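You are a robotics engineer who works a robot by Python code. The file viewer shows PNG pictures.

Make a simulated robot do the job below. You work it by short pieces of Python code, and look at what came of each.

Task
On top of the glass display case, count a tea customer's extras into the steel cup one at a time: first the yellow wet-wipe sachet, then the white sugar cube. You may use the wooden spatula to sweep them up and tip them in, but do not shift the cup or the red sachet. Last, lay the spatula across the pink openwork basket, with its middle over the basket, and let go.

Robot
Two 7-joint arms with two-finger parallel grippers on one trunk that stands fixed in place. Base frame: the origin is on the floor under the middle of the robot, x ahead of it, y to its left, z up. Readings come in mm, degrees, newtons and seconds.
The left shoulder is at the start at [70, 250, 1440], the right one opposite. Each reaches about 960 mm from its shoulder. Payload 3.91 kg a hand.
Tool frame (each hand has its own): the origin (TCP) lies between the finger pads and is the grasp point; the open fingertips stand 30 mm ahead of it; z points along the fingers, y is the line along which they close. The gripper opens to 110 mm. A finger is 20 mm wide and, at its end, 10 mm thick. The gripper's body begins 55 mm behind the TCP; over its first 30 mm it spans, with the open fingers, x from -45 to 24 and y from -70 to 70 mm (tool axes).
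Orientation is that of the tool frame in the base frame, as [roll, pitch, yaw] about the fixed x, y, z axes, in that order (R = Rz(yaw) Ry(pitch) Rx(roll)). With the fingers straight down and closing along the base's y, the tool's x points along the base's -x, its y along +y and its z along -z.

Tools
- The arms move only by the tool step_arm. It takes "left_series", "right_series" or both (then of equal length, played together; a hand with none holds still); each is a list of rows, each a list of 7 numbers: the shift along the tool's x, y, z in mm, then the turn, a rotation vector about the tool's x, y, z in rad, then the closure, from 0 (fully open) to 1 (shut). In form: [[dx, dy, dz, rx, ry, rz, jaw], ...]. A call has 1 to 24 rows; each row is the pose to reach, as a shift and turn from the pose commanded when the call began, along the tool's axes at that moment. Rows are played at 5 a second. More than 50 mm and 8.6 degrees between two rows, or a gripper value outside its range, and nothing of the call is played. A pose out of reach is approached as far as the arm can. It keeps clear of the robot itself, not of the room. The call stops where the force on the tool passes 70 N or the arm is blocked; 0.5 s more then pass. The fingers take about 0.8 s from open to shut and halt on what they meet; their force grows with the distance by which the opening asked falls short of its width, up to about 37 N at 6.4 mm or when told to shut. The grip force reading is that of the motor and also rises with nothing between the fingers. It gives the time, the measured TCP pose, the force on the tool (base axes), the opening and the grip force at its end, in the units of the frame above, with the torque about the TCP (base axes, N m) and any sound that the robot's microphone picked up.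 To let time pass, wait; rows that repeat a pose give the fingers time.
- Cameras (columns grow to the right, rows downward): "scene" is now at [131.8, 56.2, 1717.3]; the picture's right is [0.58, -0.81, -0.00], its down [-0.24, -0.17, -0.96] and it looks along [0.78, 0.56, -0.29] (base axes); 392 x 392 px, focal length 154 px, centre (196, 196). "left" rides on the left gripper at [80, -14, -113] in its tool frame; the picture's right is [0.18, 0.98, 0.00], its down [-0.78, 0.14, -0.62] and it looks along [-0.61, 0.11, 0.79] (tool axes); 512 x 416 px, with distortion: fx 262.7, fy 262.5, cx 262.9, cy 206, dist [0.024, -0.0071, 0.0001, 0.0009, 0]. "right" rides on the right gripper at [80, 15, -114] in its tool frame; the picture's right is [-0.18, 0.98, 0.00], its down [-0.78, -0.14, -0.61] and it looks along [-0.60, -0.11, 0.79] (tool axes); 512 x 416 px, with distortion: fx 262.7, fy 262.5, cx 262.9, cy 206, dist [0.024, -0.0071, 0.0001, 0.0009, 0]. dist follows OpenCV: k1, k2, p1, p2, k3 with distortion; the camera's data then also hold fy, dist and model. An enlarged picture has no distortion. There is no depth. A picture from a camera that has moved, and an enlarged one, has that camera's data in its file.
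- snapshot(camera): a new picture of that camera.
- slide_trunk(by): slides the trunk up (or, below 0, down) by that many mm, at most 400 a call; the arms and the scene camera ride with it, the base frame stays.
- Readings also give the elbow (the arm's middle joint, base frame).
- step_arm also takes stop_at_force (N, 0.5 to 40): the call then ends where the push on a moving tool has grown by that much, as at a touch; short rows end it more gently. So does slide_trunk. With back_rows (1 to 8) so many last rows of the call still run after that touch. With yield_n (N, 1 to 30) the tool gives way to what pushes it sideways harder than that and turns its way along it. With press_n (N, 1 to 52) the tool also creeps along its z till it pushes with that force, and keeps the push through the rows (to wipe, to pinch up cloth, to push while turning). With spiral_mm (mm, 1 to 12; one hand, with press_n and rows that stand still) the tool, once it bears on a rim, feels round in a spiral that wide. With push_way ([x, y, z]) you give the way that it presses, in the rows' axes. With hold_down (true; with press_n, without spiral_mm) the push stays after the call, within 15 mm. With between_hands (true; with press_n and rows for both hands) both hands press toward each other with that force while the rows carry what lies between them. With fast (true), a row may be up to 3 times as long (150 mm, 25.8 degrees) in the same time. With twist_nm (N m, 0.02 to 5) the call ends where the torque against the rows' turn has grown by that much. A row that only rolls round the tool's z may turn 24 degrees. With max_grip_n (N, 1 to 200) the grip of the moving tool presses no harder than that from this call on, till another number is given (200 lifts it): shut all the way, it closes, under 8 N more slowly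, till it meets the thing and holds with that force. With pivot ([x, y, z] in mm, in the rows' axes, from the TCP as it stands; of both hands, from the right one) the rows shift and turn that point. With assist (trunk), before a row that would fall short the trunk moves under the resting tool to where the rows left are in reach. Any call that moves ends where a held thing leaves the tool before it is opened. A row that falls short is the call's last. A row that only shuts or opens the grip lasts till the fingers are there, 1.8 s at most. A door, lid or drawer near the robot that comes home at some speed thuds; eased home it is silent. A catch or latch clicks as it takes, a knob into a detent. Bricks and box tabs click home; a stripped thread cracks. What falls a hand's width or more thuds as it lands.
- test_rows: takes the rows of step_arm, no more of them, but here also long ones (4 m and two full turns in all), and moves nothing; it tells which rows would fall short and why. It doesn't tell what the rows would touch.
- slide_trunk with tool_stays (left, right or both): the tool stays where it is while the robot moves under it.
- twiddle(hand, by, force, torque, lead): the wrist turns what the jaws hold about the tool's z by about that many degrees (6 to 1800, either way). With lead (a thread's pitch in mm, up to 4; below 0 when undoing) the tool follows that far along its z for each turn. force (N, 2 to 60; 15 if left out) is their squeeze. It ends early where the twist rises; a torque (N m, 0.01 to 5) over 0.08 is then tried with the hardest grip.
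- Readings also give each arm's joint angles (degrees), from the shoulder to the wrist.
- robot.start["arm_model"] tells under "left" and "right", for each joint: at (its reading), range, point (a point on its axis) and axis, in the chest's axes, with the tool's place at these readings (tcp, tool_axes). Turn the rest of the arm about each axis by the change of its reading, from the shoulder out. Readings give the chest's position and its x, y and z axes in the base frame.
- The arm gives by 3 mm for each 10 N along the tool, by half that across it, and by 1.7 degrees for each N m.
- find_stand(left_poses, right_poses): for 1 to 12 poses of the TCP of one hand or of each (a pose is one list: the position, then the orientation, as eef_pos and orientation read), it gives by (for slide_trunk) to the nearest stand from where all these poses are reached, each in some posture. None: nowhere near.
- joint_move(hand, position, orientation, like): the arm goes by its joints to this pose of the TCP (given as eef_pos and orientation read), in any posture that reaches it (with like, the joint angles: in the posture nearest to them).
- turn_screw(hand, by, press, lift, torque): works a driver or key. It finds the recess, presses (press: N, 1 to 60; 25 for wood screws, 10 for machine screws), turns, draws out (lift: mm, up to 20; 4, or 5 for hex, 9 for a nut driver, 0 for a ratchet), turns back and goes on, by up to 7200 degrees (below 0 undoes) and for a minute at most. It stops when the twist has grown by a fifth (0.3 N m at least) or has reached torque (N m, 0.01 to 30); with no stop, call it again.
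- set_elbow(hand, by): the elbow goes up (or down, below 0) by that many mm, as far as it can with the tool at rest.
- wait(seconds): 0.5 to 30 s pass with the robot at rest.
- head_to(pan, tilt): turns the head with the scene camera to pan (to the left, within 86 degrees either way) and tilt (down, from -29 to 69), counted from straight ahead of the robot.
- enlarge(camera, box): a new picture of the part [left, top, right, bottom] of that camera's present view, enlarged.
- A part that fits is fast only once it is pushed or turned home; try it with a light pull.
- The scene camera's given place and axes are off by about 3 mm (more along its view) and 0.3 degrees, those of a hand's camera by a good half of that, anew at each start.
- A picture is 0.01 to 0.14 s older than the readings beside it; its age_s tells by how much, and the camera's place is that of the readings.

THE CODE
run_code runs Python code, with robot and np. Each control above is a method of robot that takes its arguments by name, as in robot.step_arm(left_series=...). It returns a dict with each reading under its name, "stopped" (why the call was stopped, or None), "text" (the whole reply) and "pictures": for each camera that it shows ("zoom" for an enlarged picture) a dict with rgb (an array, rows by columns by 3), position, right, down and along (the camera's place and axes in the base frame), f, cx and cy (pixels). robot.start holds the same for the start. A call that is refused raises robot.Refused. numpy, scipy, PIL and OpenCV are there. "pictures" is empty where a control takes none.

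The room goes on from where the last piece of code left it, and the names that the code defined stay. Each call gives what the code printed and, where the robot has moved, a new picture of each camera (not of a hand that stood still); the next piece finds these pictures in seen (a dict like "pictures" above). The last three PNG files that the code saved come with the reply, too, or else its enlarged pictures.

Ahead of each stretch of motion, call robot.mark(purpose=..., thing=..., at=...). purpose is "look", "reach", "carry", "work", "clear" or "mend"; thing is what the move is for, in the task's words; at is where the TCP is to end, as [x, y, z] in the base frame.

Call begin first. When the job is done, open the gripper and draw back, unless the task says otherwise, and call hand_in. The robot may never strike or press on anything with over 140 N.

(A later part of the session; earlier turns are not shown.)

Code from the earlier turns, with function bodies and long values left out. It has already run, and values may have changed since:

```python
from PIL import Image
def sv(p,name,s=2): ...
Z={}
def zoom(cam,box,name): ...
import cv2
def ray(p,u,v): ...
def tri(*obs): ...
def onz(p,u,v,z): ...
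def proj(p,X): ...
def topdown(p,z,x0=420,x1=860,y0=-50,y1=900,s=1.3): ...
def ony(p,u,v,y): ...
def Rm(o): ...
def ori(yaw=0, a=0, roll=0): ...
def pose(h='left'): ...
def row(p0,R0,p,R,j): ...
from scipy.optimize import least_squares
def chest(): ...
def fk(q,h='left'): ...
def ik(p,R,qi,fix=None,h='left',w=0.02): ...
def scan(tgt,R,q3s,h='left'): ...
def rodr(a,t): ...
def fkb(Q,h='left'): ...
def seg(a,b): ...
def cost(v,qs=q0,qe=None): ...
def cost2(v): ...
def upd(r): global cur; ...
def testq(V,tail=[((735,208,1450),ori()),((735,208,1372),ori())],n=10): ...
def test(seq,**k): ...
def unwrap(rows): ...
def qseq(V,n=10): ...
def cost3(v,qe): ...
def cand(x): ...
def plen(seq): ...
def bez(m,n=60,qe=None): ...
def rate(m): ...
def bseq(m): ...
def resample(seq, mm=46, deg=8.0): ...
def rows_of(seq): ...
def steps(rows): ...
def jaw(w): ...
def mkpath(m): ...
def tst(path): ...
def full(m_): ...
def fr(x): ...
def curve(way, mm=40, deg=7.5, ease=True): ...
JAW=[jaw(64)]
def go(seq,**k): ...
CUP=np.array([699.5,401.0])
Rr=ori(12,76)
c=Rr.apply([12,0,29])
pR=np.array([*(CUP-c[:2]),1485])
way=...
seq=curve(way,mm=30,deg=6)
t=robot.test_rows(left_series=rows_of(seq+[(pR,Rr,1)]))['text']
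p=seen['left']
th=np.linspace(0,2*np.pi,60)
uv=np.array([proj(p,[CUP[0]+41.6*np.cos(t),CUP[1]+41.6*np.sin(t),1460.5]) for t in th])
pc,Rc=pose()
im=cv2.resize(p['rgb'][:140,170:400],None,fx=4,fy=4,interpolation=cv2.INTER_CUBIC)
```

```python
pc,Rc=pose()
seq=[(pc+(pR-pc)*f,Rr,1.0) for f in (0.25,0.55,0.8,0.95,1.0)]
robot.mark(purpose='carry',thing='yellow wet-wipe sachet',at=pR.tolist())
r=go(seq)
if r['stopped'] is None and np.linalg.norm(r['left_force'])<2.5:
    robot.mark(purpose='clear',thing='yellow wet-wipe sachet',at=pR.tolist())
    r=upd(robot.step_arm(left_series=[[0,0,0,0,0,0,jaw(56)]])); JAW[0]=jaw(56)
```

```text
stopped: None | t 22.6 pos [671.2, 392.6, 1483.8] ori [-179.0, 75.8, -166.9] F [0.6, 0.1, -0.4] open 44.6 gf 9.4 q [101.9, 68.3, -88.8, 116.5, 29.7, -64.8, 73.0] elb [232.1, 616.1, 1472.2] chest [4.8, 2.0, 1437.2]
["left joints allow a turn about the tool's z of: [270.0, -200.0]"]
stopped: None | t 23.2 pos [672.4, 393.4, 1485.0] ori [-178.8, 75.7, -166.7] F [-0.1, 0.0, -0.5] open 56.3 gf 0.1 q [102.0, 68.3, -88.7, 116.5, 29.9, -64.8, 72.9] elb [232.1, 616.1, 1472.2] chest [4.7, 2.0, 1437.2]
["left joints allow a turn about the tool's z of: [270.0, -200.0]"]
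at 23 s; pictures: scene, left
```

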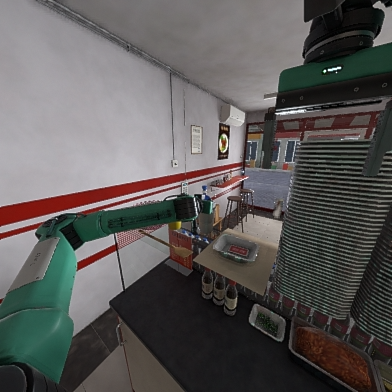

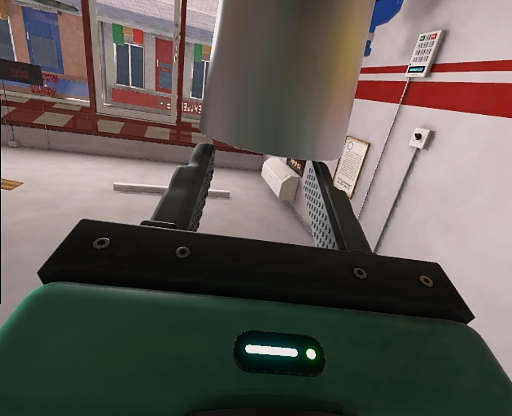

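```python
def box(x,y,z,n=6):
    g=np.stack(np.meshgrid(np.linspace(*x,n),np.linspace(*y,n),np.linspace(*z,n)),-1).reshape(-1,3); return g
def handpts(w):
    h=w/2; d={}
    d['fing']=np.vstack([box((-10,10),(s*h,s*(h+10)),(0,30),4) for s in (1,-1)]+[box((-11,11),(s*h,s*(h+18)),(-55,0),5) for s in (1,-1)])
    d['body']=np.vstack([box((-45,24),(-70,70),(-85,-55),9),box((-50,35),(-72,72),(-130,-85),7),box((-60,55),(-55,55),(-240,-130),6)])
    d['cam']=box((55,108),(-38,10),(-145,-95),5)
    return d
def cyl(P,c,r0,r1,z0,z1):
    rr=r0+(r1-r0)*np.clip((P[:,2]-z0)/(z1-z0),0,1); dr=np.hypot(P[:,0]-c[0],P[:,1]-c[1])-rr; dz=P[:,2]-z1
    return np.where((dr<0)&(dz<0),np.maximum(dr,dz),np.hypot(np.maximum(dr,0),np.maximum(dz,0))).min()
tray_poly=np.array([(683.5,170),(675.5,278.6),(670.4,288),(661.5,293.6),(644,297),(565,290),(553,275),(562,158),(578,145),(668,149),(679.5,156)],np.float32)
def clear(seq,verbose=True):
    out={}
    for i,(p,R,j) in enumerate(seq):
        for k,H in handpts(110*(1-j) if j<1 else 15).items():
            P=p+R.apply(H)
            d={'cup':cyl(P,CUP,31,42,1341,1461),'jar':cyl(P,(627,541),33,33,1341,1421),'basket':cyl(P,BASK[:2],78,BASK[3],1341,BASK[2]),'stack':np.hypot(np.maximum(P[:,1]-84,0),np.maximum(500-P[:,0],0)).min()}
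            Q=P[P[:,2]<1420]
            if len(Q):
                dr=np.array([-cv2.pointPolygonTest(tray_poly,(float(a),float(b)),True) for a,b in Q[:,:2]]); d['tray']=np.hypot(np.maximum(dr,0),np.maximum(Q[:,2]-1374,0)).min()
            d['glass']=P[:,2].min()-1340.6
            for o,x in d.items():
                if x<out.get((k,o),(1e9,))[0]: out[(k,o)]=(round(float(x),1),i)
    print({k:v for k,v in out.items() if v[0]<35})
BASK=[605,672,1425,105]
CUBE=np.array([716.6,275.0]); Rc_=ori(33,17); zt=Rc_.apply([0,0,1])
tip=np.array([*(CUBE+1.0*np.array([0.839,0.545])),1345.3]); pG=tip-30*zt; print(pG)
way=[((674,385,1512),ori(15,70),jaw(54)),((684,330,1520),ori(24,45),jaw(42)),((690,268,1465),ori(32,21),jaw(32)),(pG-45*zt,Rc_,jaw(30)),(pG-12*zt,Rc_,jaw(30)),(pG,Rc_,jaw(30))]
seq=curve(way,mm=26,deg=6.5); print(len(seq),steps(rows_of(seq))); clear(seq)
print(robot.test_rows(left_series=rows_of(seq))['text'])
zoom('scene',[110,195,190,260],'s7'); sv(Z['s7'],'s7.png',2.5)
```

```text
[ 710.1  270.8 1374. ]
13 (np.float64(25.84159067128996), np.float64(6.465534452526456))
{('fing', 'cup'): (29.2, 5), ('fing', 'glass'): (1.8, 12), ('body', 'cup'): (17.0, 12), ('fing', 'tray'): (13.4, 11)}
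every row is in reach
s7 {'position': array([ 131.7,   57.2, 1714.5]), 'right': array([ 0.6, -0.8, -0. ]), 'down': array([-0.2, -0.2, -1. ]), 'along': array([ 0.8,  0.6, -0.3]), 'f': 753.3, 'cx': 421.4, 'cy': 41.6, 'age_s': 0.094, 'rgb': (392, 392, 3)}
at 23 s; pictures: scene, s7.png
```

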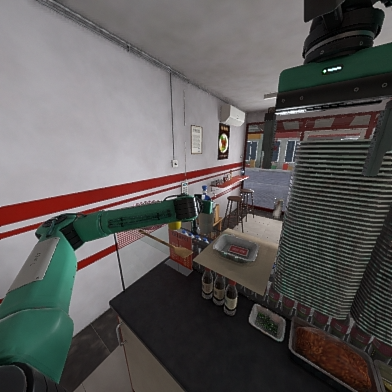

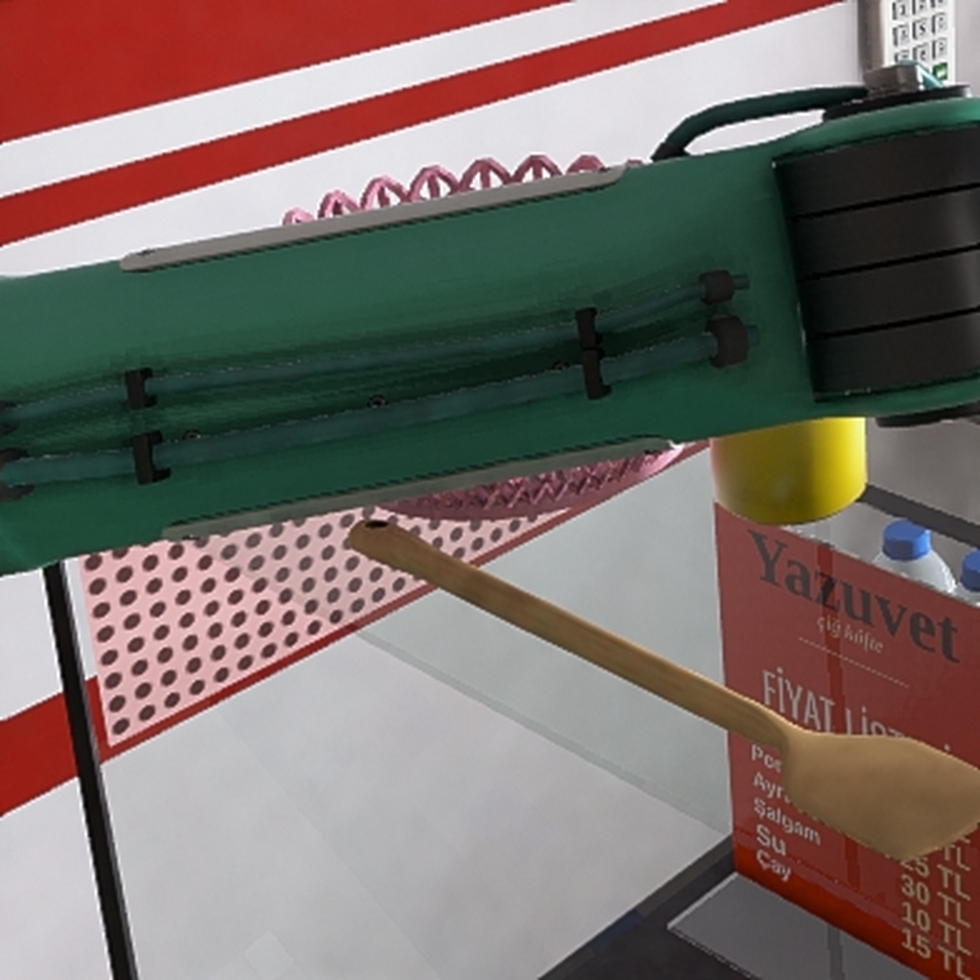

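```python
seq=curve(way[:-1],mm=26,deg=6.5)
robot.mark(purpose='reach',thing='white sugar cube',at=pG.tolist())
r=go(seq)
zoom('left',[200,90,330,200],'l9'); sv(Z['l9'],'l9.png',2)
zoom('scene',[195,170,265,260],'s8'); sv(Z['s8'],'s8.png',2.2)
print(pG-12*zt)
```

```text
stopped: None | t 26.8 pos [707.1, 269.5, 1383.3] ori [179.9, 17.1, -146.9] F [-0.3, 0.3, 1.0] open 32.2 gf 0.0 q [99.5, 38.9, -85.1, 84.4, 79.2, -97.7, 76.5] elb [386.6, 485.2, 1492.6] chest [6.2, 0.8, 1437.3]
["left joints allow a turn about the tool's z of: [240.0, -100.0]"]
l9 {'position': array([ 622. ,  197.4, 1468.3]), 'right': array([-0.7,  0.7, -0.1]), 'down': array([0.4, 0.4, 0.8]), 'along': array([ 0.6,  0.5, -0.6]), 'f': 997.4, 'cx': 248.2, 'cy': 438.6, 'age_s': 0.081, 'rgb': (416, 512, 3)}
s8 {'position': array([ 132.5,   55.8, 1714.6]), 'right': array([ 0.6, -0.8, -0. ]), 'down': array([-0.2, -0.2, -1. ]), 'along': array([ 0.8,  0.6, -0.3]), 'f': 669.6, 'cx': 47.9, 'cy': 113.2, 'age_s': 0.084, 'rgb': (392, 392, 3)}
[ 707.1  268.9 1385.5]
at 27 s; pictures: scene, left, l9.png, s8.png
```

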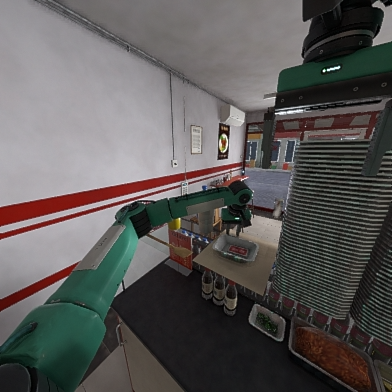

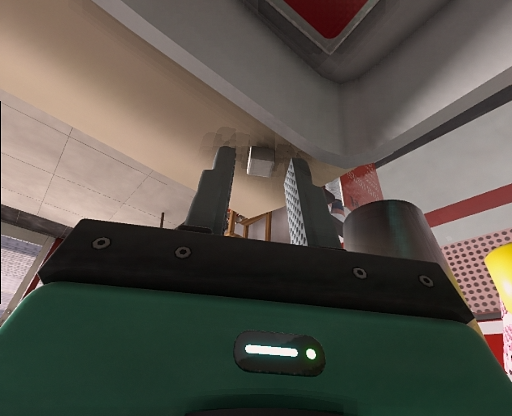

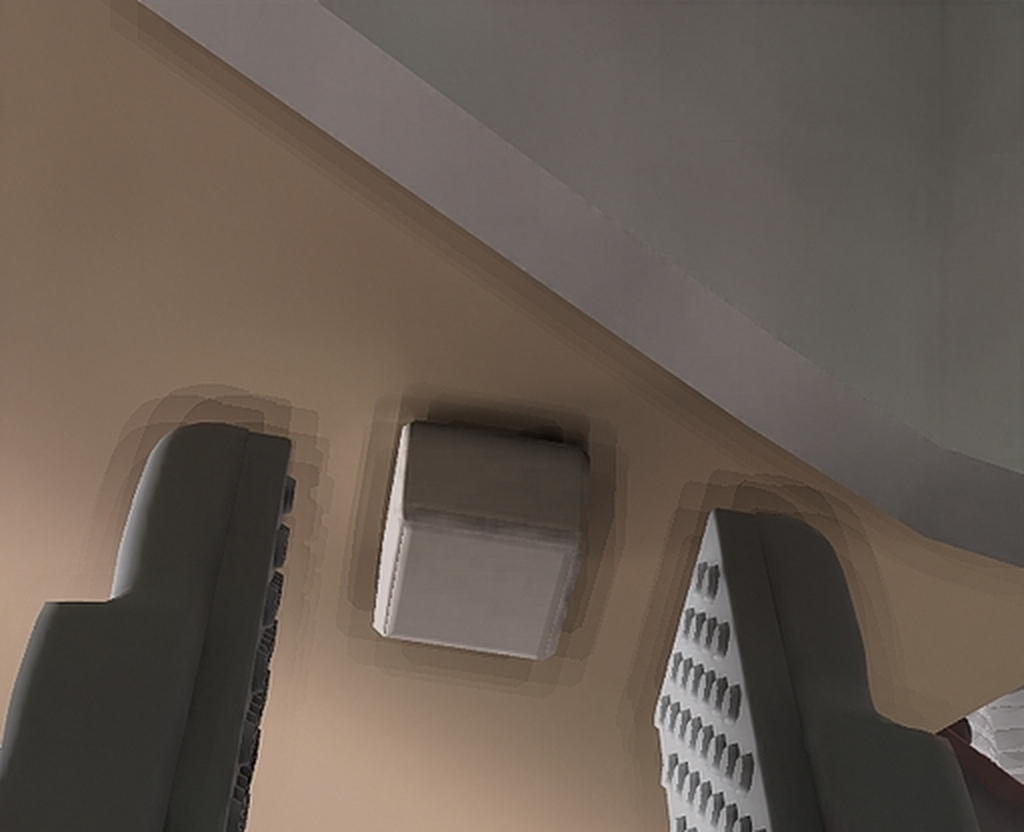

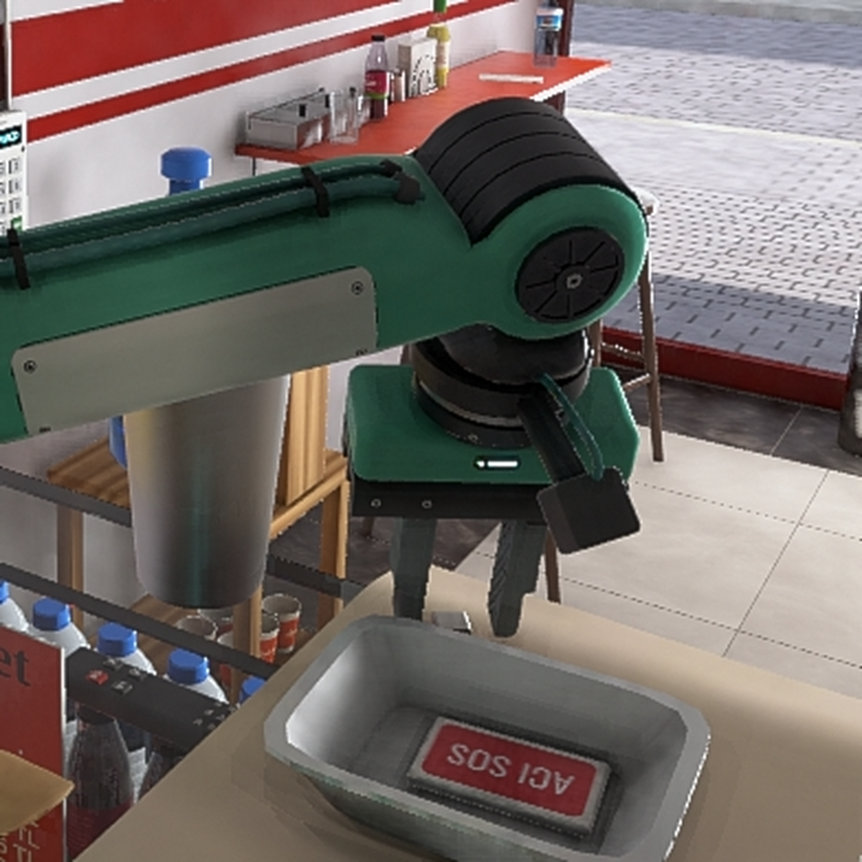

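```python
pc,Rc=pose()
C_=[onz(Z['l9'],u/2,v/2,1352.6) for u,v in [(402,520),(582,540),(553,660),(375,634)]]; print('cube',np.mean(C_,0), 'in tool',Rc.inv().apply(np.mean(C_,0)-pc))
j=jaw(30)
r=upd(robot.step_arm(left_series=[[0,0,5.5,0,0,0,j],[0,0,9.2,0,0,0,j],[0,0,9.2,0,0,0,1.0]],max_grip_n=10)); JAW[0]=1.0
zoom('left',[200,90,330,200],'l10'); sv(Z['l10'],'l10.png',1.5)
```

```text
cube [ 717.2  275.1 1352.6] in tool [-2.  -0.8 32.7]
stopped: None | t 28.7 pos [710.6, 270.1, 1374.2] ori [-179.9, 17.4, -147.0] F [-0.2, 0.2, 0.9] open 15.3 gf 9.4 q [98.7, 39.0, -85.2, 84.3, 78.4, -96.9, 76.4] elb [389.3, 486.5, 1488.6] chest [6.4, 1.2, 1437.3]
["left joints allow a turn about the tool's z of: [240.0, -100.0]"]
l10 {'position': array([ 624.7,  198.9, 1459.1]), 'right': array([-0.7,  0.7, -0.1]), 'down': array([0.4, 0.4, 0.8]), 'along': array([ 0.6,  0.5, -0.6]), 'f': 997.4, 'cx': 248.2, 'cy': 438.6, 'age_s': 0.079, 'rgb': (416, 512, 3)}
at 29 s; pictures: scene, left, l10.png
```

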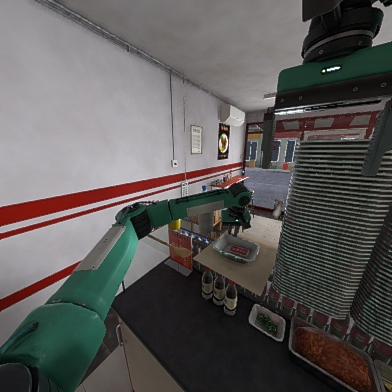

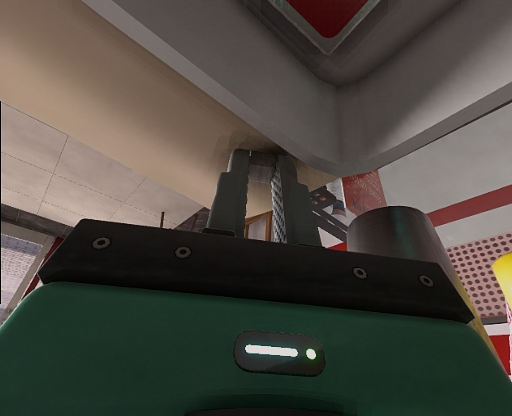

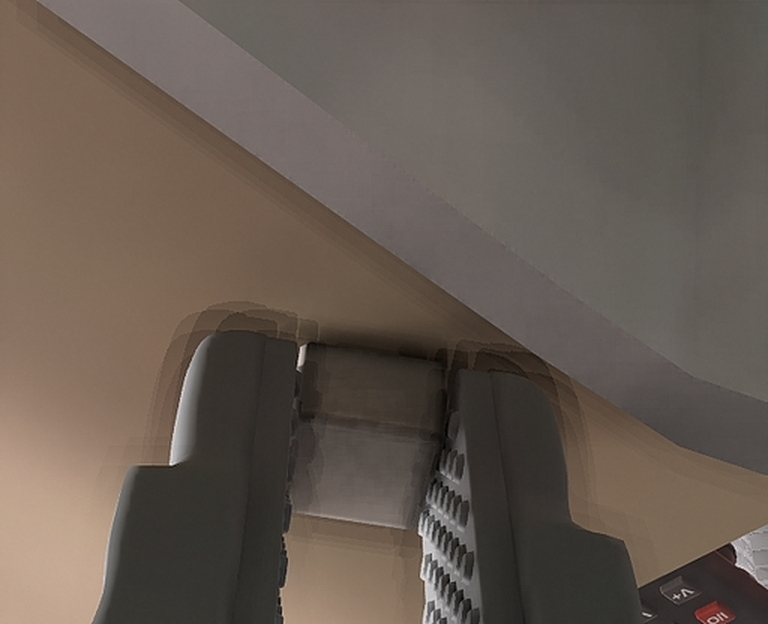

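```python
Rd=ori(36,4); zd=Rd.apply([0,0,1]); 
tipD=np.array([CUP[0],CUP[1],1490.]); pD=tipD-30*zd
pc,Rc=pose()
way=[(pc+np.array([-1,-1,25]),Rc_,1),((704,272,1470),ori(33,14),1),((700,315,1522),ori(34,9),1),((698,370,1526),ori(35,5),1),(pD,Rd,1)]
seq=curve(way,mm=28,deg=6); print(len(seq)); clear(seq+[(pD-[0,0,60],Rd,jaw(26))])
t=robot.test_rows(left_series=rows_of(seq+[(pD-[0,0,60],Rd,1)]))['text']; print(t)
if t.startswith('every'):
    robot.mark(purpose='carry',thing='white sugar cube',at=(pD-[0,0,55]).tolist())
    r=go(seq)
    zoom('left',[170,50,360,200],'l11'); sv(Z['l11'],'l11.png',2)
    zoom('scene',[110,195,200,270],'s9'); sv(Z['s9'],'s9.png',2.5)
```

```text
10
{('fing', 'cup'): (-25.8, 10), ('fing', 'tray'): (21.9, 0), ('fing', 'glass'): (27.2, 0), ('body', 'cup'): (17.3, 0)}
every row is in reach
stopped: None | t 31.5 pos [696.4, 398.9, 1522.7] ori [179.6, 3.6, -144.1] F [0.4, -0.1, -0.1] open 15.3 gf 9.8 q [115.9, 40.8, -93.3, 60.7, 97.1, -109.6, 56.1] elb [357.0, 498.2, 1577.5] chest [5.9, 1.0, 1439.9]
["left joints allow a turn about the tool's z of: [220.0, -110.0]"]
l11 {'position': array([ 635.3,  336.9, 1631.8]), 'right': array([-0.7,  0.7, -0. ]), 'down': array([0.5, 0.5, 0.7]), 'along': array([ 0.5,  0.5, -0.7]), 'f': 710.0, 'cx': 250.5, 'cy': 425.4, 'age_s': 0.083, 'rgb': (416, 512, 3)}
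s9 {'position': array([ 132.8,   56.6, 1717.5]), 'right': array([ 0.6, -0.8, -0. ]), 'down': array([-0.2, -0.2, -1. ]), 'along': array([ 0.8,  0.6, -0.3]), 'f': 669.6, 'cx': 374.6, 'cy': 37.0, 'age_s': 0.086, 'rgb': (392, 392, 3)}
at 32 s; pictures: scene, left, l11.png, s9.png
```

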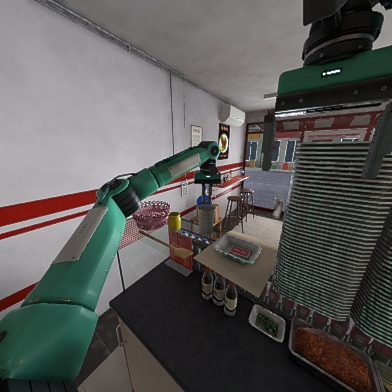

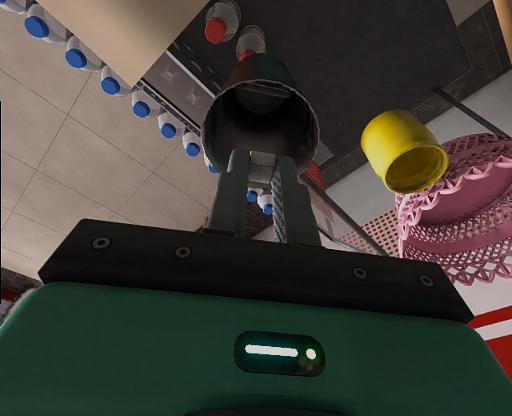

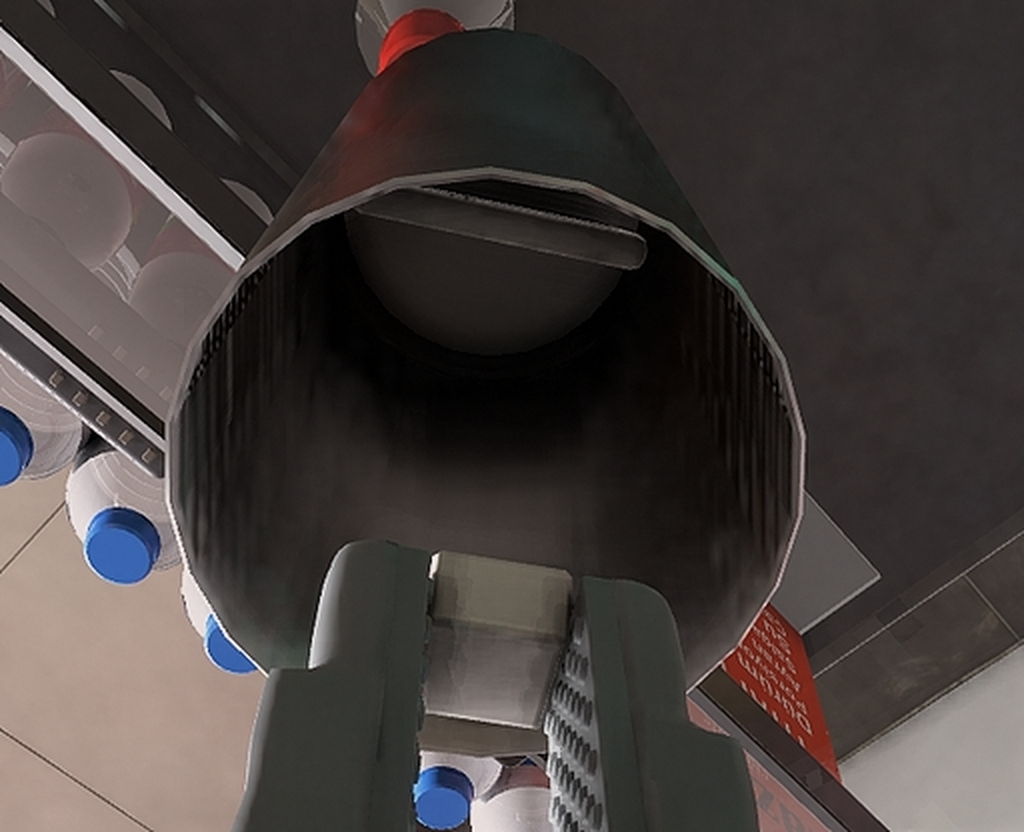

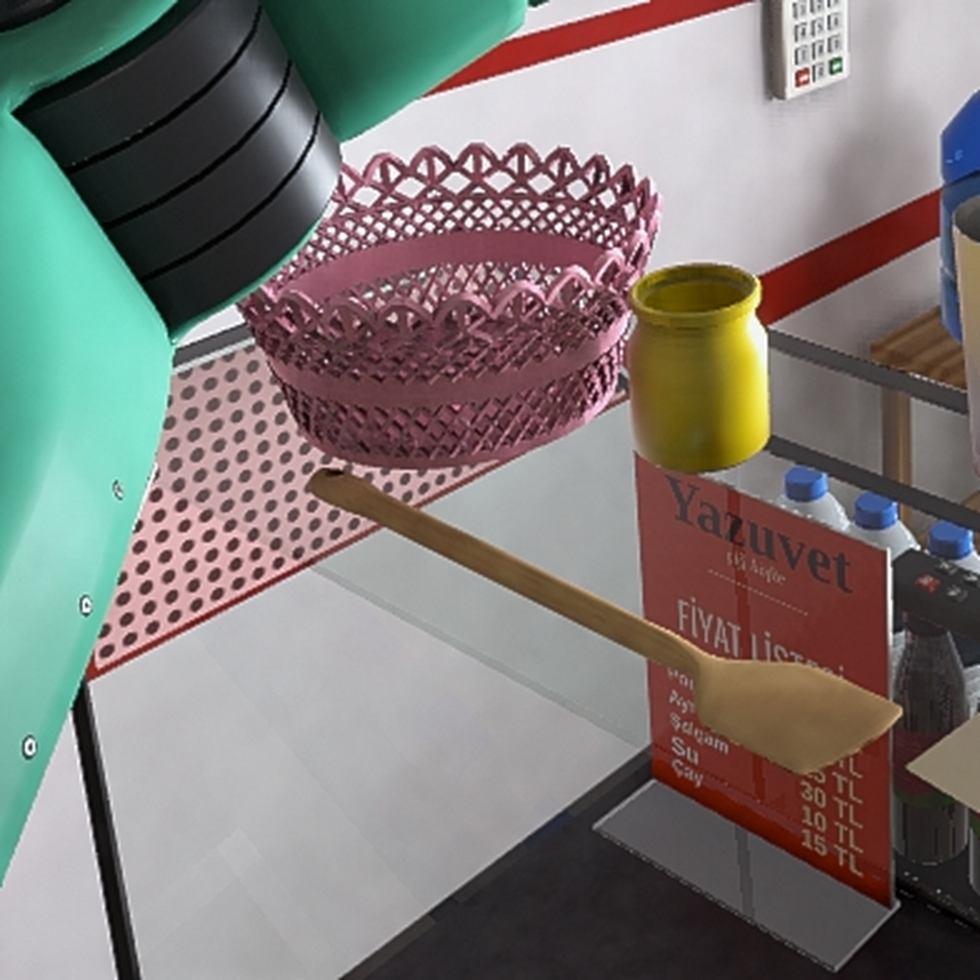

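```python
PL3=seen['left']
zoom('left',[385,125,512,295],'l12'); sv(Z['l12'],'l12.png',2.2)
rimp=[onz(Z['l11'],u/2,v/2,1460.5) for u,v in [(167,450),(200,340),(300,220),(400,178),(490,168),(600,190),(735,278),(785,360),(804,460),(790,560),(180,570)]]
s=least_squares(lambda x:[np.hypot(*(q[:2]-x[:2]))-x[2] for q in rimp],[699,401,41]); print('cup',s.x)
pc,Rc=pose(); tipT=np.array([s.x[0]+2.5,s.x[1]+1.5,1427]); pT=tipT-30*zd; print(pT)
seq=[(np.array([*(pc[:2]+(pT[:2]-pc[:2])*min(1,2*f)),pc[2]+(pT[2]-pc[2])*f]),Rd,1.0) for f in (0.22,0.5,0.76,0.93,1.0)]
robot.mark(purpose='carry',thing='white sugar cube',at=pT.tolist())
r=go(seq)
if r['stopped'] is None and np.linalg.norm(r['left_force'])<2.5:
    robot.mark(purpose='clear',thing='white sugar cube',at=pT.tolist())
    r=upd(robot.step_arm(left_series=[[0,0,0,0,0,0,jaw(24)]])); JAW[0]=jaw(24)
zoom('left',[170,70,360,230],'l13'); sv(Z['l13'],'l13.png',1.6)
```

```text
l12 {'position': array([ 635.3,  336.9, 1631.8]), 'right': array([-0.7,  0.7, -0. ]), 'down': array([0.5, 0.5, 0.7]), 'along': array([ 0.5,  0.5, -0.7]), 'f': 647.4, 'cx': -126.3, 'cy': 198.1, 'age_s': 0.083, 'rgb': (416, 512, 3)}
cup [700.6 401.1  42.3]
[ 701.4  401.4 1456.9]
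stopped: None | t 33.1 pos [703.4, 400.8, 1455.4] ori [-179.9, 4.0, -144.0] F [0.2, 0.0, 0.2] open 15.3 gf 9.8 q [111.1, 44.1, -94.4, 66.5, 96.2, -103.1, 58.3] elb [354.1, 513.7, 1544.6] chest [5.8, 1.0, 1440.1]
["left joints allow a turn about the tool's z of: [230.0, -110.0]"]
stopped: None | t 33.7 pos [703.4, 401.2, 1455.1] ori [-179.9, 3.9, -144.0] F [0.1, 0.4, 0.6] open 24.4 gf 0.0 q [111.0, 44.1, -94.3, 66.4, 96.2, -103.1, 58.2] elb [354.1, 513.7, 1544.6] chest [5.9, 1.1, 1440.1]
["left joints allow a turn about the tool's z of: [230.0, -110.0]"]
l13 {'position': array([ 641.7,  340.5, 1564.9]), 'right': array([-0.7,  0.7, -0. ]), 'down': array([0.5, 0.5, 0.7]), 'along': array([ 0.5,  0.5, -0.7]), 'f': 685.8, 'cx': 250.6, 'cy': 353.2, 'age_s': 0.099, 'rgb': (416, 512, 3)}
at 34 s; pictures: scene, left, l12.png, l13.png
```

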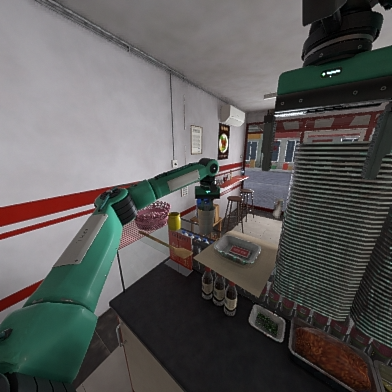

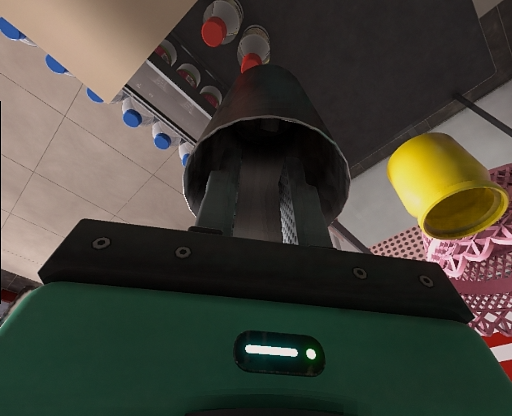

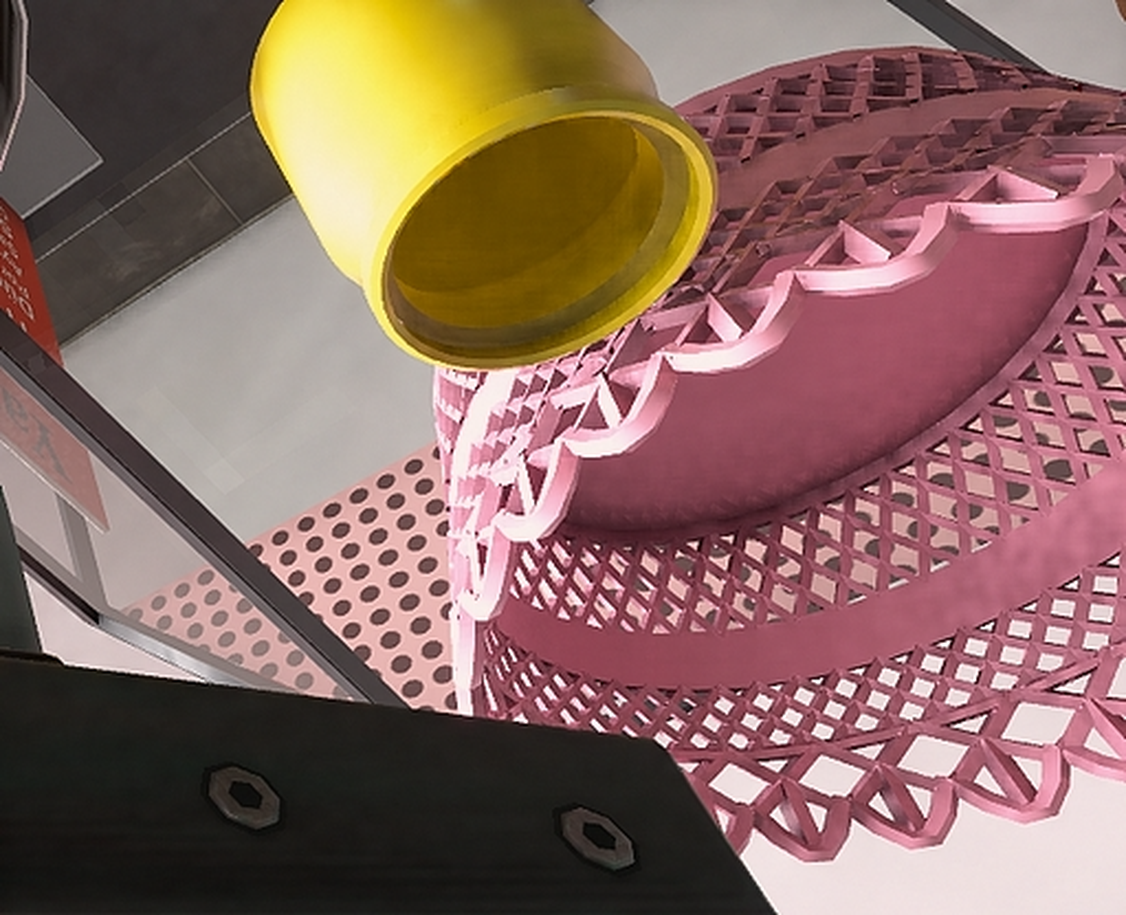

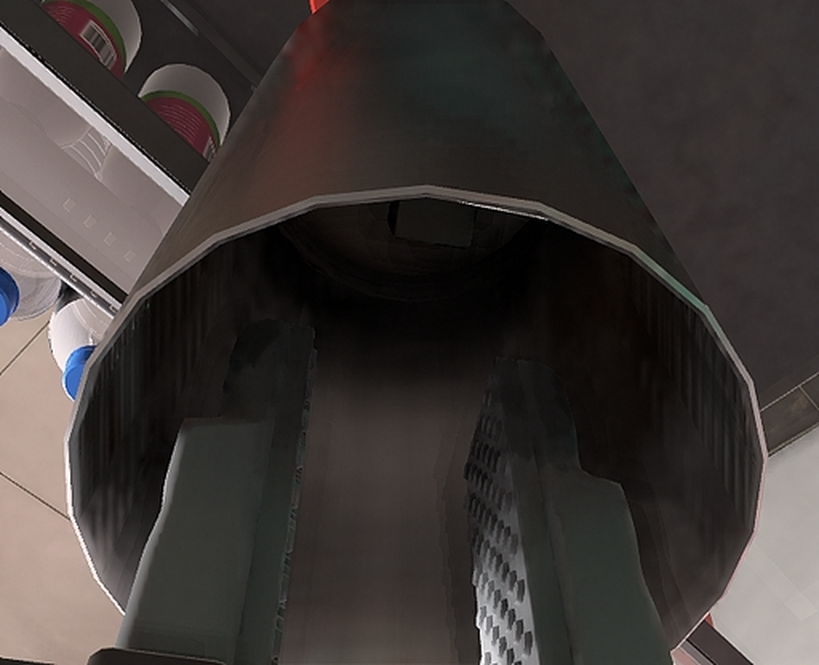

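```python
rimB=[(Z['l3'],[(512,177),(432,183),(352,218),(288,262),(238,320),(202,390),(186,462),(194,535),(222,598),(268,645),(322,678),(382,700),(445,714),(510,715),(572,710),(637,688),(700,655),(750,605),(598,180),(678,200),(745,240),(800,295)],2),
      (Z['s9'],[(385,152),(430,144),(475,142),(520,142),(560,146),(598,156),(630,168),(652,182),(290,296),(345,304),(402,302),(462,295),(520,281),(575,268),(610,250),(255,283)],2.5),
      (Z['l12'],[(822,858),(930,845),(1042,818),(1060,222),(895,280),(745,358),(625,448),(535,540),(485,615)],2.2)]
def fr(x): return [np.hypot(*(onz(p,u/s,v/s,x[2])[:2]-x[:2]))-x[3] for p,L,s in rimB for u,v in L]
s=least_squares(fr,[605,670,1425,100],loss='soft_l1',f_scale=2); print('basket',s.x,np.array(s.fun)); BASK=list(s.x)
A_=[np.degrees(np.arctan2(*(onz(Z['l3'],u/2,v/2,BASK[2])[:2]-BASK[:2])[::-1])) for u,v in rimB[0][1]]; print('peaks',np.sort(A_))
print('notch z', [tri((Z['s9'],u/2.5,v/2.5),(Z['l3'],a/2,b/2)) for (u,v),(a,b) in [((432,322),(322,240)),((375,328),(392,203)),((492,315),(265,290))]])
print('hole',tri((Z['l2'],922/2,497/2),(Z['s9'],332/2.5,474/2.5)),tri((Z['l2'],922/2,497/2),(Z['s7'],376/2.5,524/2.5)))
print('tip far',tri((Z['l2'],120/2,424/2),(Z['s9'],902/2.5,710/2.5)),'tip near',tri((Z['l2'],86/2,260/2),(Z['s9'],805/2.5,771/2.5)))
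def onx(p,u,v,x):
    o,d=ray(p,u,v); return o+d*(x-o[0])/d[0]
for u,(v1,v2) in [(400,(500,527)),(500,(552,580)),(580,(593,620)),(660,(630,658))]:
    print(onx(Z['s9'],u/2.5,v1/2.5,508),onx(Z['s9'],u/2.5,v2/2.5,499))
print('jar',[onz(Z['l12'],u/2.2,v/2.2,1419) for u,v in [(380,280),(717,185),(480,368),(600,103)]])
```

```text
basket [ 597.   671.8 1435.8   99.8] [-1.5  0.8 -0.  -0.2 -1.2 -1.6 -0.9 -0.2  0.9  0.2 -0.9 -1.7 -1.  -1.2  0.5 -0.4 -0.6 -3.9 -1.4 -0.9 -1.4 -1.   3.6  6.5  4.3  3.9  2.3 -1.7 -1.9
 -0.4  3.7  5.6  3.6  1.8 -1.9  0.9 -1.6  0.9 -0.5 -0.2 -0.8 -1.3  0.1  1.   0.9  1.5  2.6]
peaks [-178.7 -165.2 -153.  -139.5 -127.  -113.6  -98.7  -83.5  -67.5  -52.2  -38.   -24.6  -11.2    2.1   15.2   27.4   40.7   54.7   69.3  139.8  154.4
  167.9]
notch z [(array([ 534.2,  602.1, 1422.3]), array([1.2, 1.2])), (array([ 519.7,  619.7, 1420.7]), array([1.9, 1.9])), (array([ 553.8,  588.7, 1421.4]), array([0.5, 0.5]))]
hole (array([ 502.8,  638.5, 1353.2]), array([1., 1.])) (array([ 502.8,  638.3, 1353.9]), array([0.7, 0.7]))
tip far (array([ 531.4,  355.2, 1341.4]), array([1.4, 1.4])) tip near (array([ 476.5,  354.2, 1351.8]), array([0.3, 0.3]))
[ 508.   601.4 1350.3] [ 499.   590.3 1345.9]
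[ 508.   538.9 1348.3] [ 499.   528.9 1344.1]
[ 508.   493.2 1347.1] [ 499.   483.8 1343.8]
[ 508.   450.6 1347.7] [ 499.   442.  1344.5]
jar [array([ 653.7,  528.1, 1419. ]), array([ 602.4,  549.4, 1419. ]), array([ 649.5,  560.4, 1419. ]), array([ 610.7,  519.8, 1419. ])]
at 34 s; pictures: none, as the robot has not moved
```

```python
Rs=ori(90,0); pS=np.array([503.0,490,1372.5]); pc,Rc=pose()
way=[(pc+[-1,0,35],Rd,jaw(24)),(pc+[-3,0,66],Rd,jaw(24)),((655,420,1530),ori(48,3),jaw(30)),((560,465,1500),ori(74,1),jaw(36)),((507,488,1440),ori(89,0),jaw(38)),(pS+[0,0,35],Rs,jaw(38)),(pS+[0,0,15],Rs,jaw(38))]
seq=curve(way,mm=28,deg=6.5); print(len(seq),steps(rows_of(seq))); clear(seq[2:]); print([s_[0] for s_ in seq[:5]])
t=robot.test_rows(left_series=rows_of(seq+[(pS,Rs,0.6),((480,490,1500),Rs,1),((590,665,1500),ori(45),1),((590,665,1450),ori(45),1)]))['text']; print(t)
if t.startswith('every'):
    robot.mark(purpose='clear',thing='steel cup',at=seq[1][0].tolist())
    robot.mark(purpose='reach',thing='wooden spatula',at=pS.tolist())
    r=go(seq)
    zoom('left',[170,40,370,220],'l14'); sv(Z['l14'],'l14.png',2)
```

```text
14 (np.float64(26.47227140069001), np.float64(6.1453841662981405))
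{('fing', 'cup'): (34.6, 0), ('fing', 'glass'): (16.9, 11), ('body', 'jar'): (30.3, 11)}
[array([ 702.7,  401.2, 1481.6]), array([ 701.7,  401.2, 1508. ]), array([ 689.3,  405.3, 1526.2]), array([ 666.7,  414.9, 1529.5]), array([ 644.1,  424.9, 1529.5])]
every row is in reach
stopped: None | t 37.2 pos [502.9, 492.5, 1386.7] ori [-179.7, 0.0, -90.0] F [-0.3, -0.1, 1.4] open 37.4 gf 0.0 q [124.3, 76.6, -108.8, 103.3, 100.5, -102.1, 116.6] elb [166.7, 633.9, 1497.5] chest [5.7, 3.3, 1439.0]
["left joints allow a turn about the tool's z of: [280.0, -50.0]"]
l14 {'position': array([ 516.2,  415. , 1500.4]), 'right': array([-1. , -0.2, -0. ]), 'down': array([-0.1,  0.8,  0.6]), 'along': array([-0.1,  0.6, -0.8]), 'f': 611.4, 'cx': 239.8, 'cy': 383.3, 'age_s': 0.089, 'rgb': (416, 512, 3)}
at 37 s; pictures: scene, left, l14.png
```

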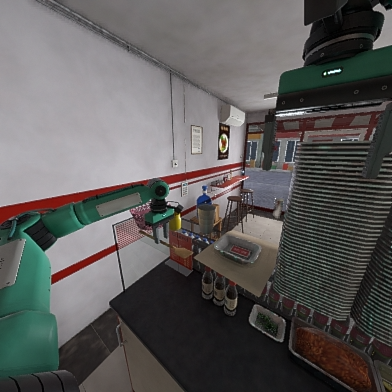

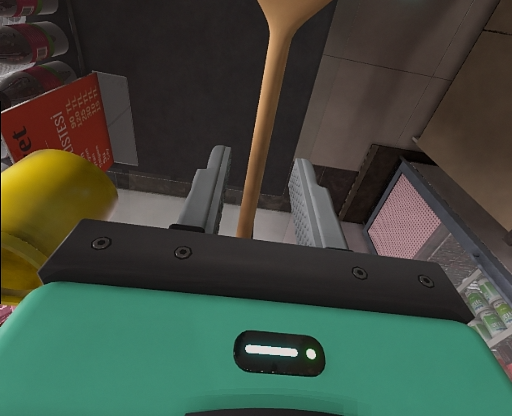

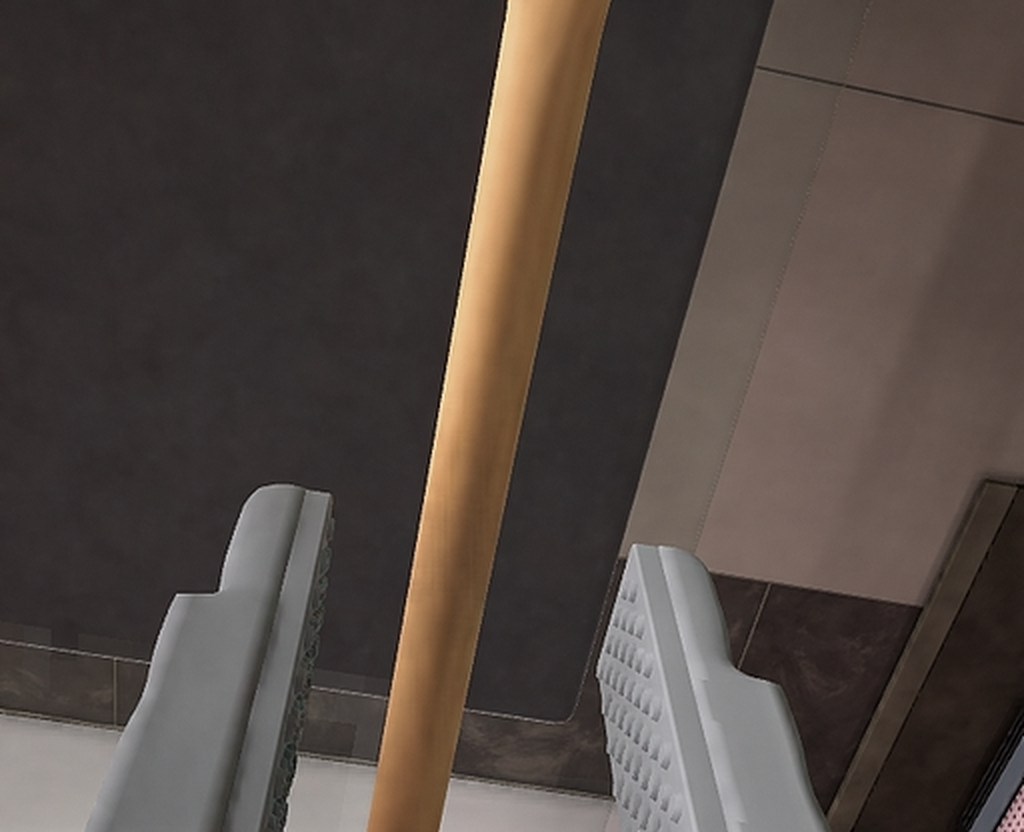

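```python
pc,Rc=pose()
tp=[onz(Z['l14'],332/2,493/2,pc[2]-30),onz(Z['l14'],633/2,546/2,pc[2]-30)]; print('tips',tp)
H=[(onz(Z['l14'],a/2,v/2,1345),onz(Z['l14'],b/2,v/2,1345)) for a,b,v in [(472,570,200),(423,508,500),(380,452,780)]]; print(H)
dx=(H[1][0][0]+H[1][1][0])/2-(tp[0][0]+tp[1][0])/2; print('dx',dx)
pS=np.array([pc[0]+np.clip(dx,-3,3),491.5,1372.8])
seq=[(pc+(pS-pc)*0.6,Rs,jaw(34)),(pS,Rs,jaw(28))]
r=go(seq)
if r['stopped'] is None and abs(r['left_force'][2])<4:
    r=upd(robot.step_arm(left_series=[[0,0,0,0,0,0,1.0]],max_grip_n=22)); JAW[0]=1.0
```

```text
tips [array([ 523.4,  485.8, 1356.7]), array([ 483.9,  486.1, 1356.7])]
[(array([ 511.6,  451.1, 1345. ]), array([ 500.2,  449.1, 1345. ])), (array([ 511.5,  490.3, 1345. ]), array([ 500. ,  488.2, 1345. ])), (array([ 511. ,  540.5, 1345. ]), array([ 499.5,  538.4, 1345. ]))]
dx 2.1080977501625853
stopped: None | t 37.8 pos [503.6, 491.7, 1373.9] ori [-179.9, 0.0, -90.0] F [0.4, -0.2, -0.9] open 28.6 gf 0.0 q [123.0, 76.7, -109.1, 103.9, 100.1, -100.6, 116.9] elb [165.7, 636.5, 1494.3] chest [5.8, 3.3, 1439.0]
["left joints allow a turn about the tool's z of: [290.0, -50.0]"]
stopped: None | t 39.1 pos [503.7, 491.7, 1373.6] ori [-179.8, 0.0, -89.6] F [-0.3, 0.8, 2.0] open 10.1 gf 20.9 q [122.8, 76.7, -109.0, 103.9, 100.0, -100.6, 117.2] elb [165.7, 636.5, 1494.3] chest [5.5, 3.1, 1439.0]
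["left joints allow a turn about the tool's z of: [290.0, -50.0]"]
at 39 s; pictures: scene, left
```

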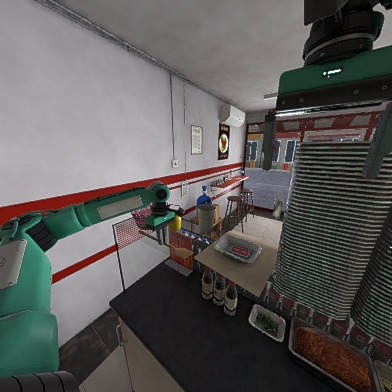

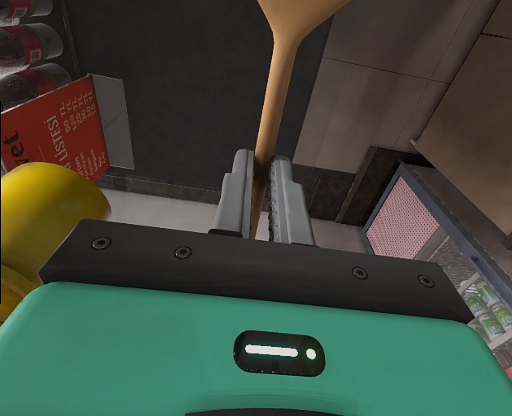

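```python
pc,Rc=pose(); pS0=pc.copy(); RS0=Rc
SP=np.array([(x,y,z) for y,hw in [(354,28),(398,28),(425,7),(500,7),(600,7),(630,10),(649,8)] for x in (503.5-hw,503.5+hw) for z in (1341,1353)],float)
SPt=Rc.inv().apply(SP-pc)
yaw=47.7; u=np.array([np.cos(np.radians(yaw)),np.sin(np.radians(yaw))]); Rb=ori(yaw,-2)
pB=np.array([*(np.array(BASK[:2])-9*u),1490.])
way=[(pc+[-5,0,14],Rs,1),(pc+[-28,-2,55],Rs,1),(pc+[-30,0,105],Rs,1),((490,520,1505),ori(85),1),((545,600,1508),ori(64,-1),1),((584,657,1500),ori(50,-2),1),(pB,Rb,1)]
seq=curve(way,mm=22,deg=5); print(len(seq)); clear(seq)
print('spatula-basket',[round(cyl(p+R.apply(SPt),BASK[:2],78,101,1341,1437)) for p,R,j in seq])
print('spatula-jar',min(round(cyl(p+R.apply(SPt),(628,540),33,33,1341,1421)) for p,R,j in seq))
t=robot.test_rows(left_series=rows_of(seq+[(pB-[0,0,35],Rb,1)]))['text']; print(t)
zoom('scene',[135,205,200,270],'s10'); sv(Z['s10'],'s10.png',2.5)
```

```text
16
{('fing', 'basket'): (23.9, 15), ('fing', 'glass'): (22.6, 0)}
spatula-basket [10, 18, 21, 17, 16, 23, 33, 36, 37, 37, 36, 36, 34, 32, 28, 17]
spatula-jar 68
every row is in reach
s10 {'position': array([ 131.1,   57.7, 1716.7]), 'right': array([ 0.6, -0.8, -0. ]), 'down': array([-0.2, -0.2, -1. ]), 'along': array([ 0.8,  0.6, -0.3]), 'f': 927.2, 'cx': 367.9, 'cy': -54.3, 'age_s': 0.083, 'rgb': (392, 392, 3)}
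at 39 s; pictures: scene, s10.png
```

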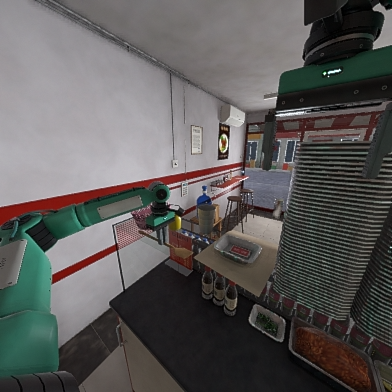

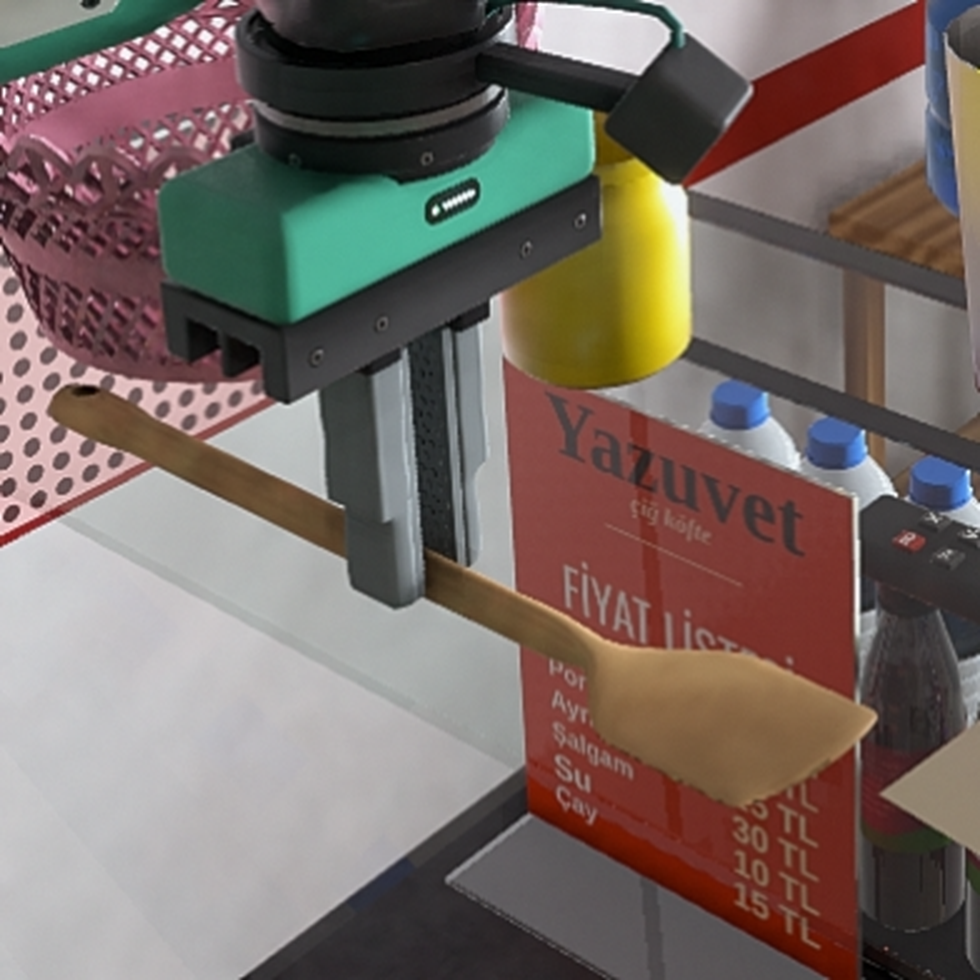

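```python
robot.mark(purpose='carry',thing='wooden spatula',at=[float(pB[0]),float(pB[1]),1466])
r=go(seq)
zoom('scene',[118,180,190,245],'s11'); sv(Z['s11'],'s11.png',2.6)
PL4=robot.snapshot(camera='left')['pictures']['left']; sv(PL4,'b.png',2)
```

```text
stopped: None | t 42.9 pos [591.1, 662.5, 1491.7] ori [179.9, -1.9, -132.6] F [-0.4, 0.4, -1.1] open 10.1 gf 20.8 q [124.5, 60.4, -108.2, 53.0, 97.0, -111.0, 38.7] elb [249.1, 589.7, 1556.1] chest [4.1, 3.2, 1442.1]
["left joints allow a turn about the tool's z of: [210.0, -130.0]"]
s11 {'position': array([ 131.8,   58.2, 1719.6]), 'right': array([ 0.6, -0.8, -0. ]), 'down': array([-0.2, -0.2, -1. ]), 'along': array([ 0.8,  0.6, -0.3]), 'f': 837.1, 'cx': 424.7, 'cy': 106.2, 'age_s': 0.098, 'rgb': (392, 392, 3)}
at 43 s; pictures: scene, left, s11.png, b.png
```

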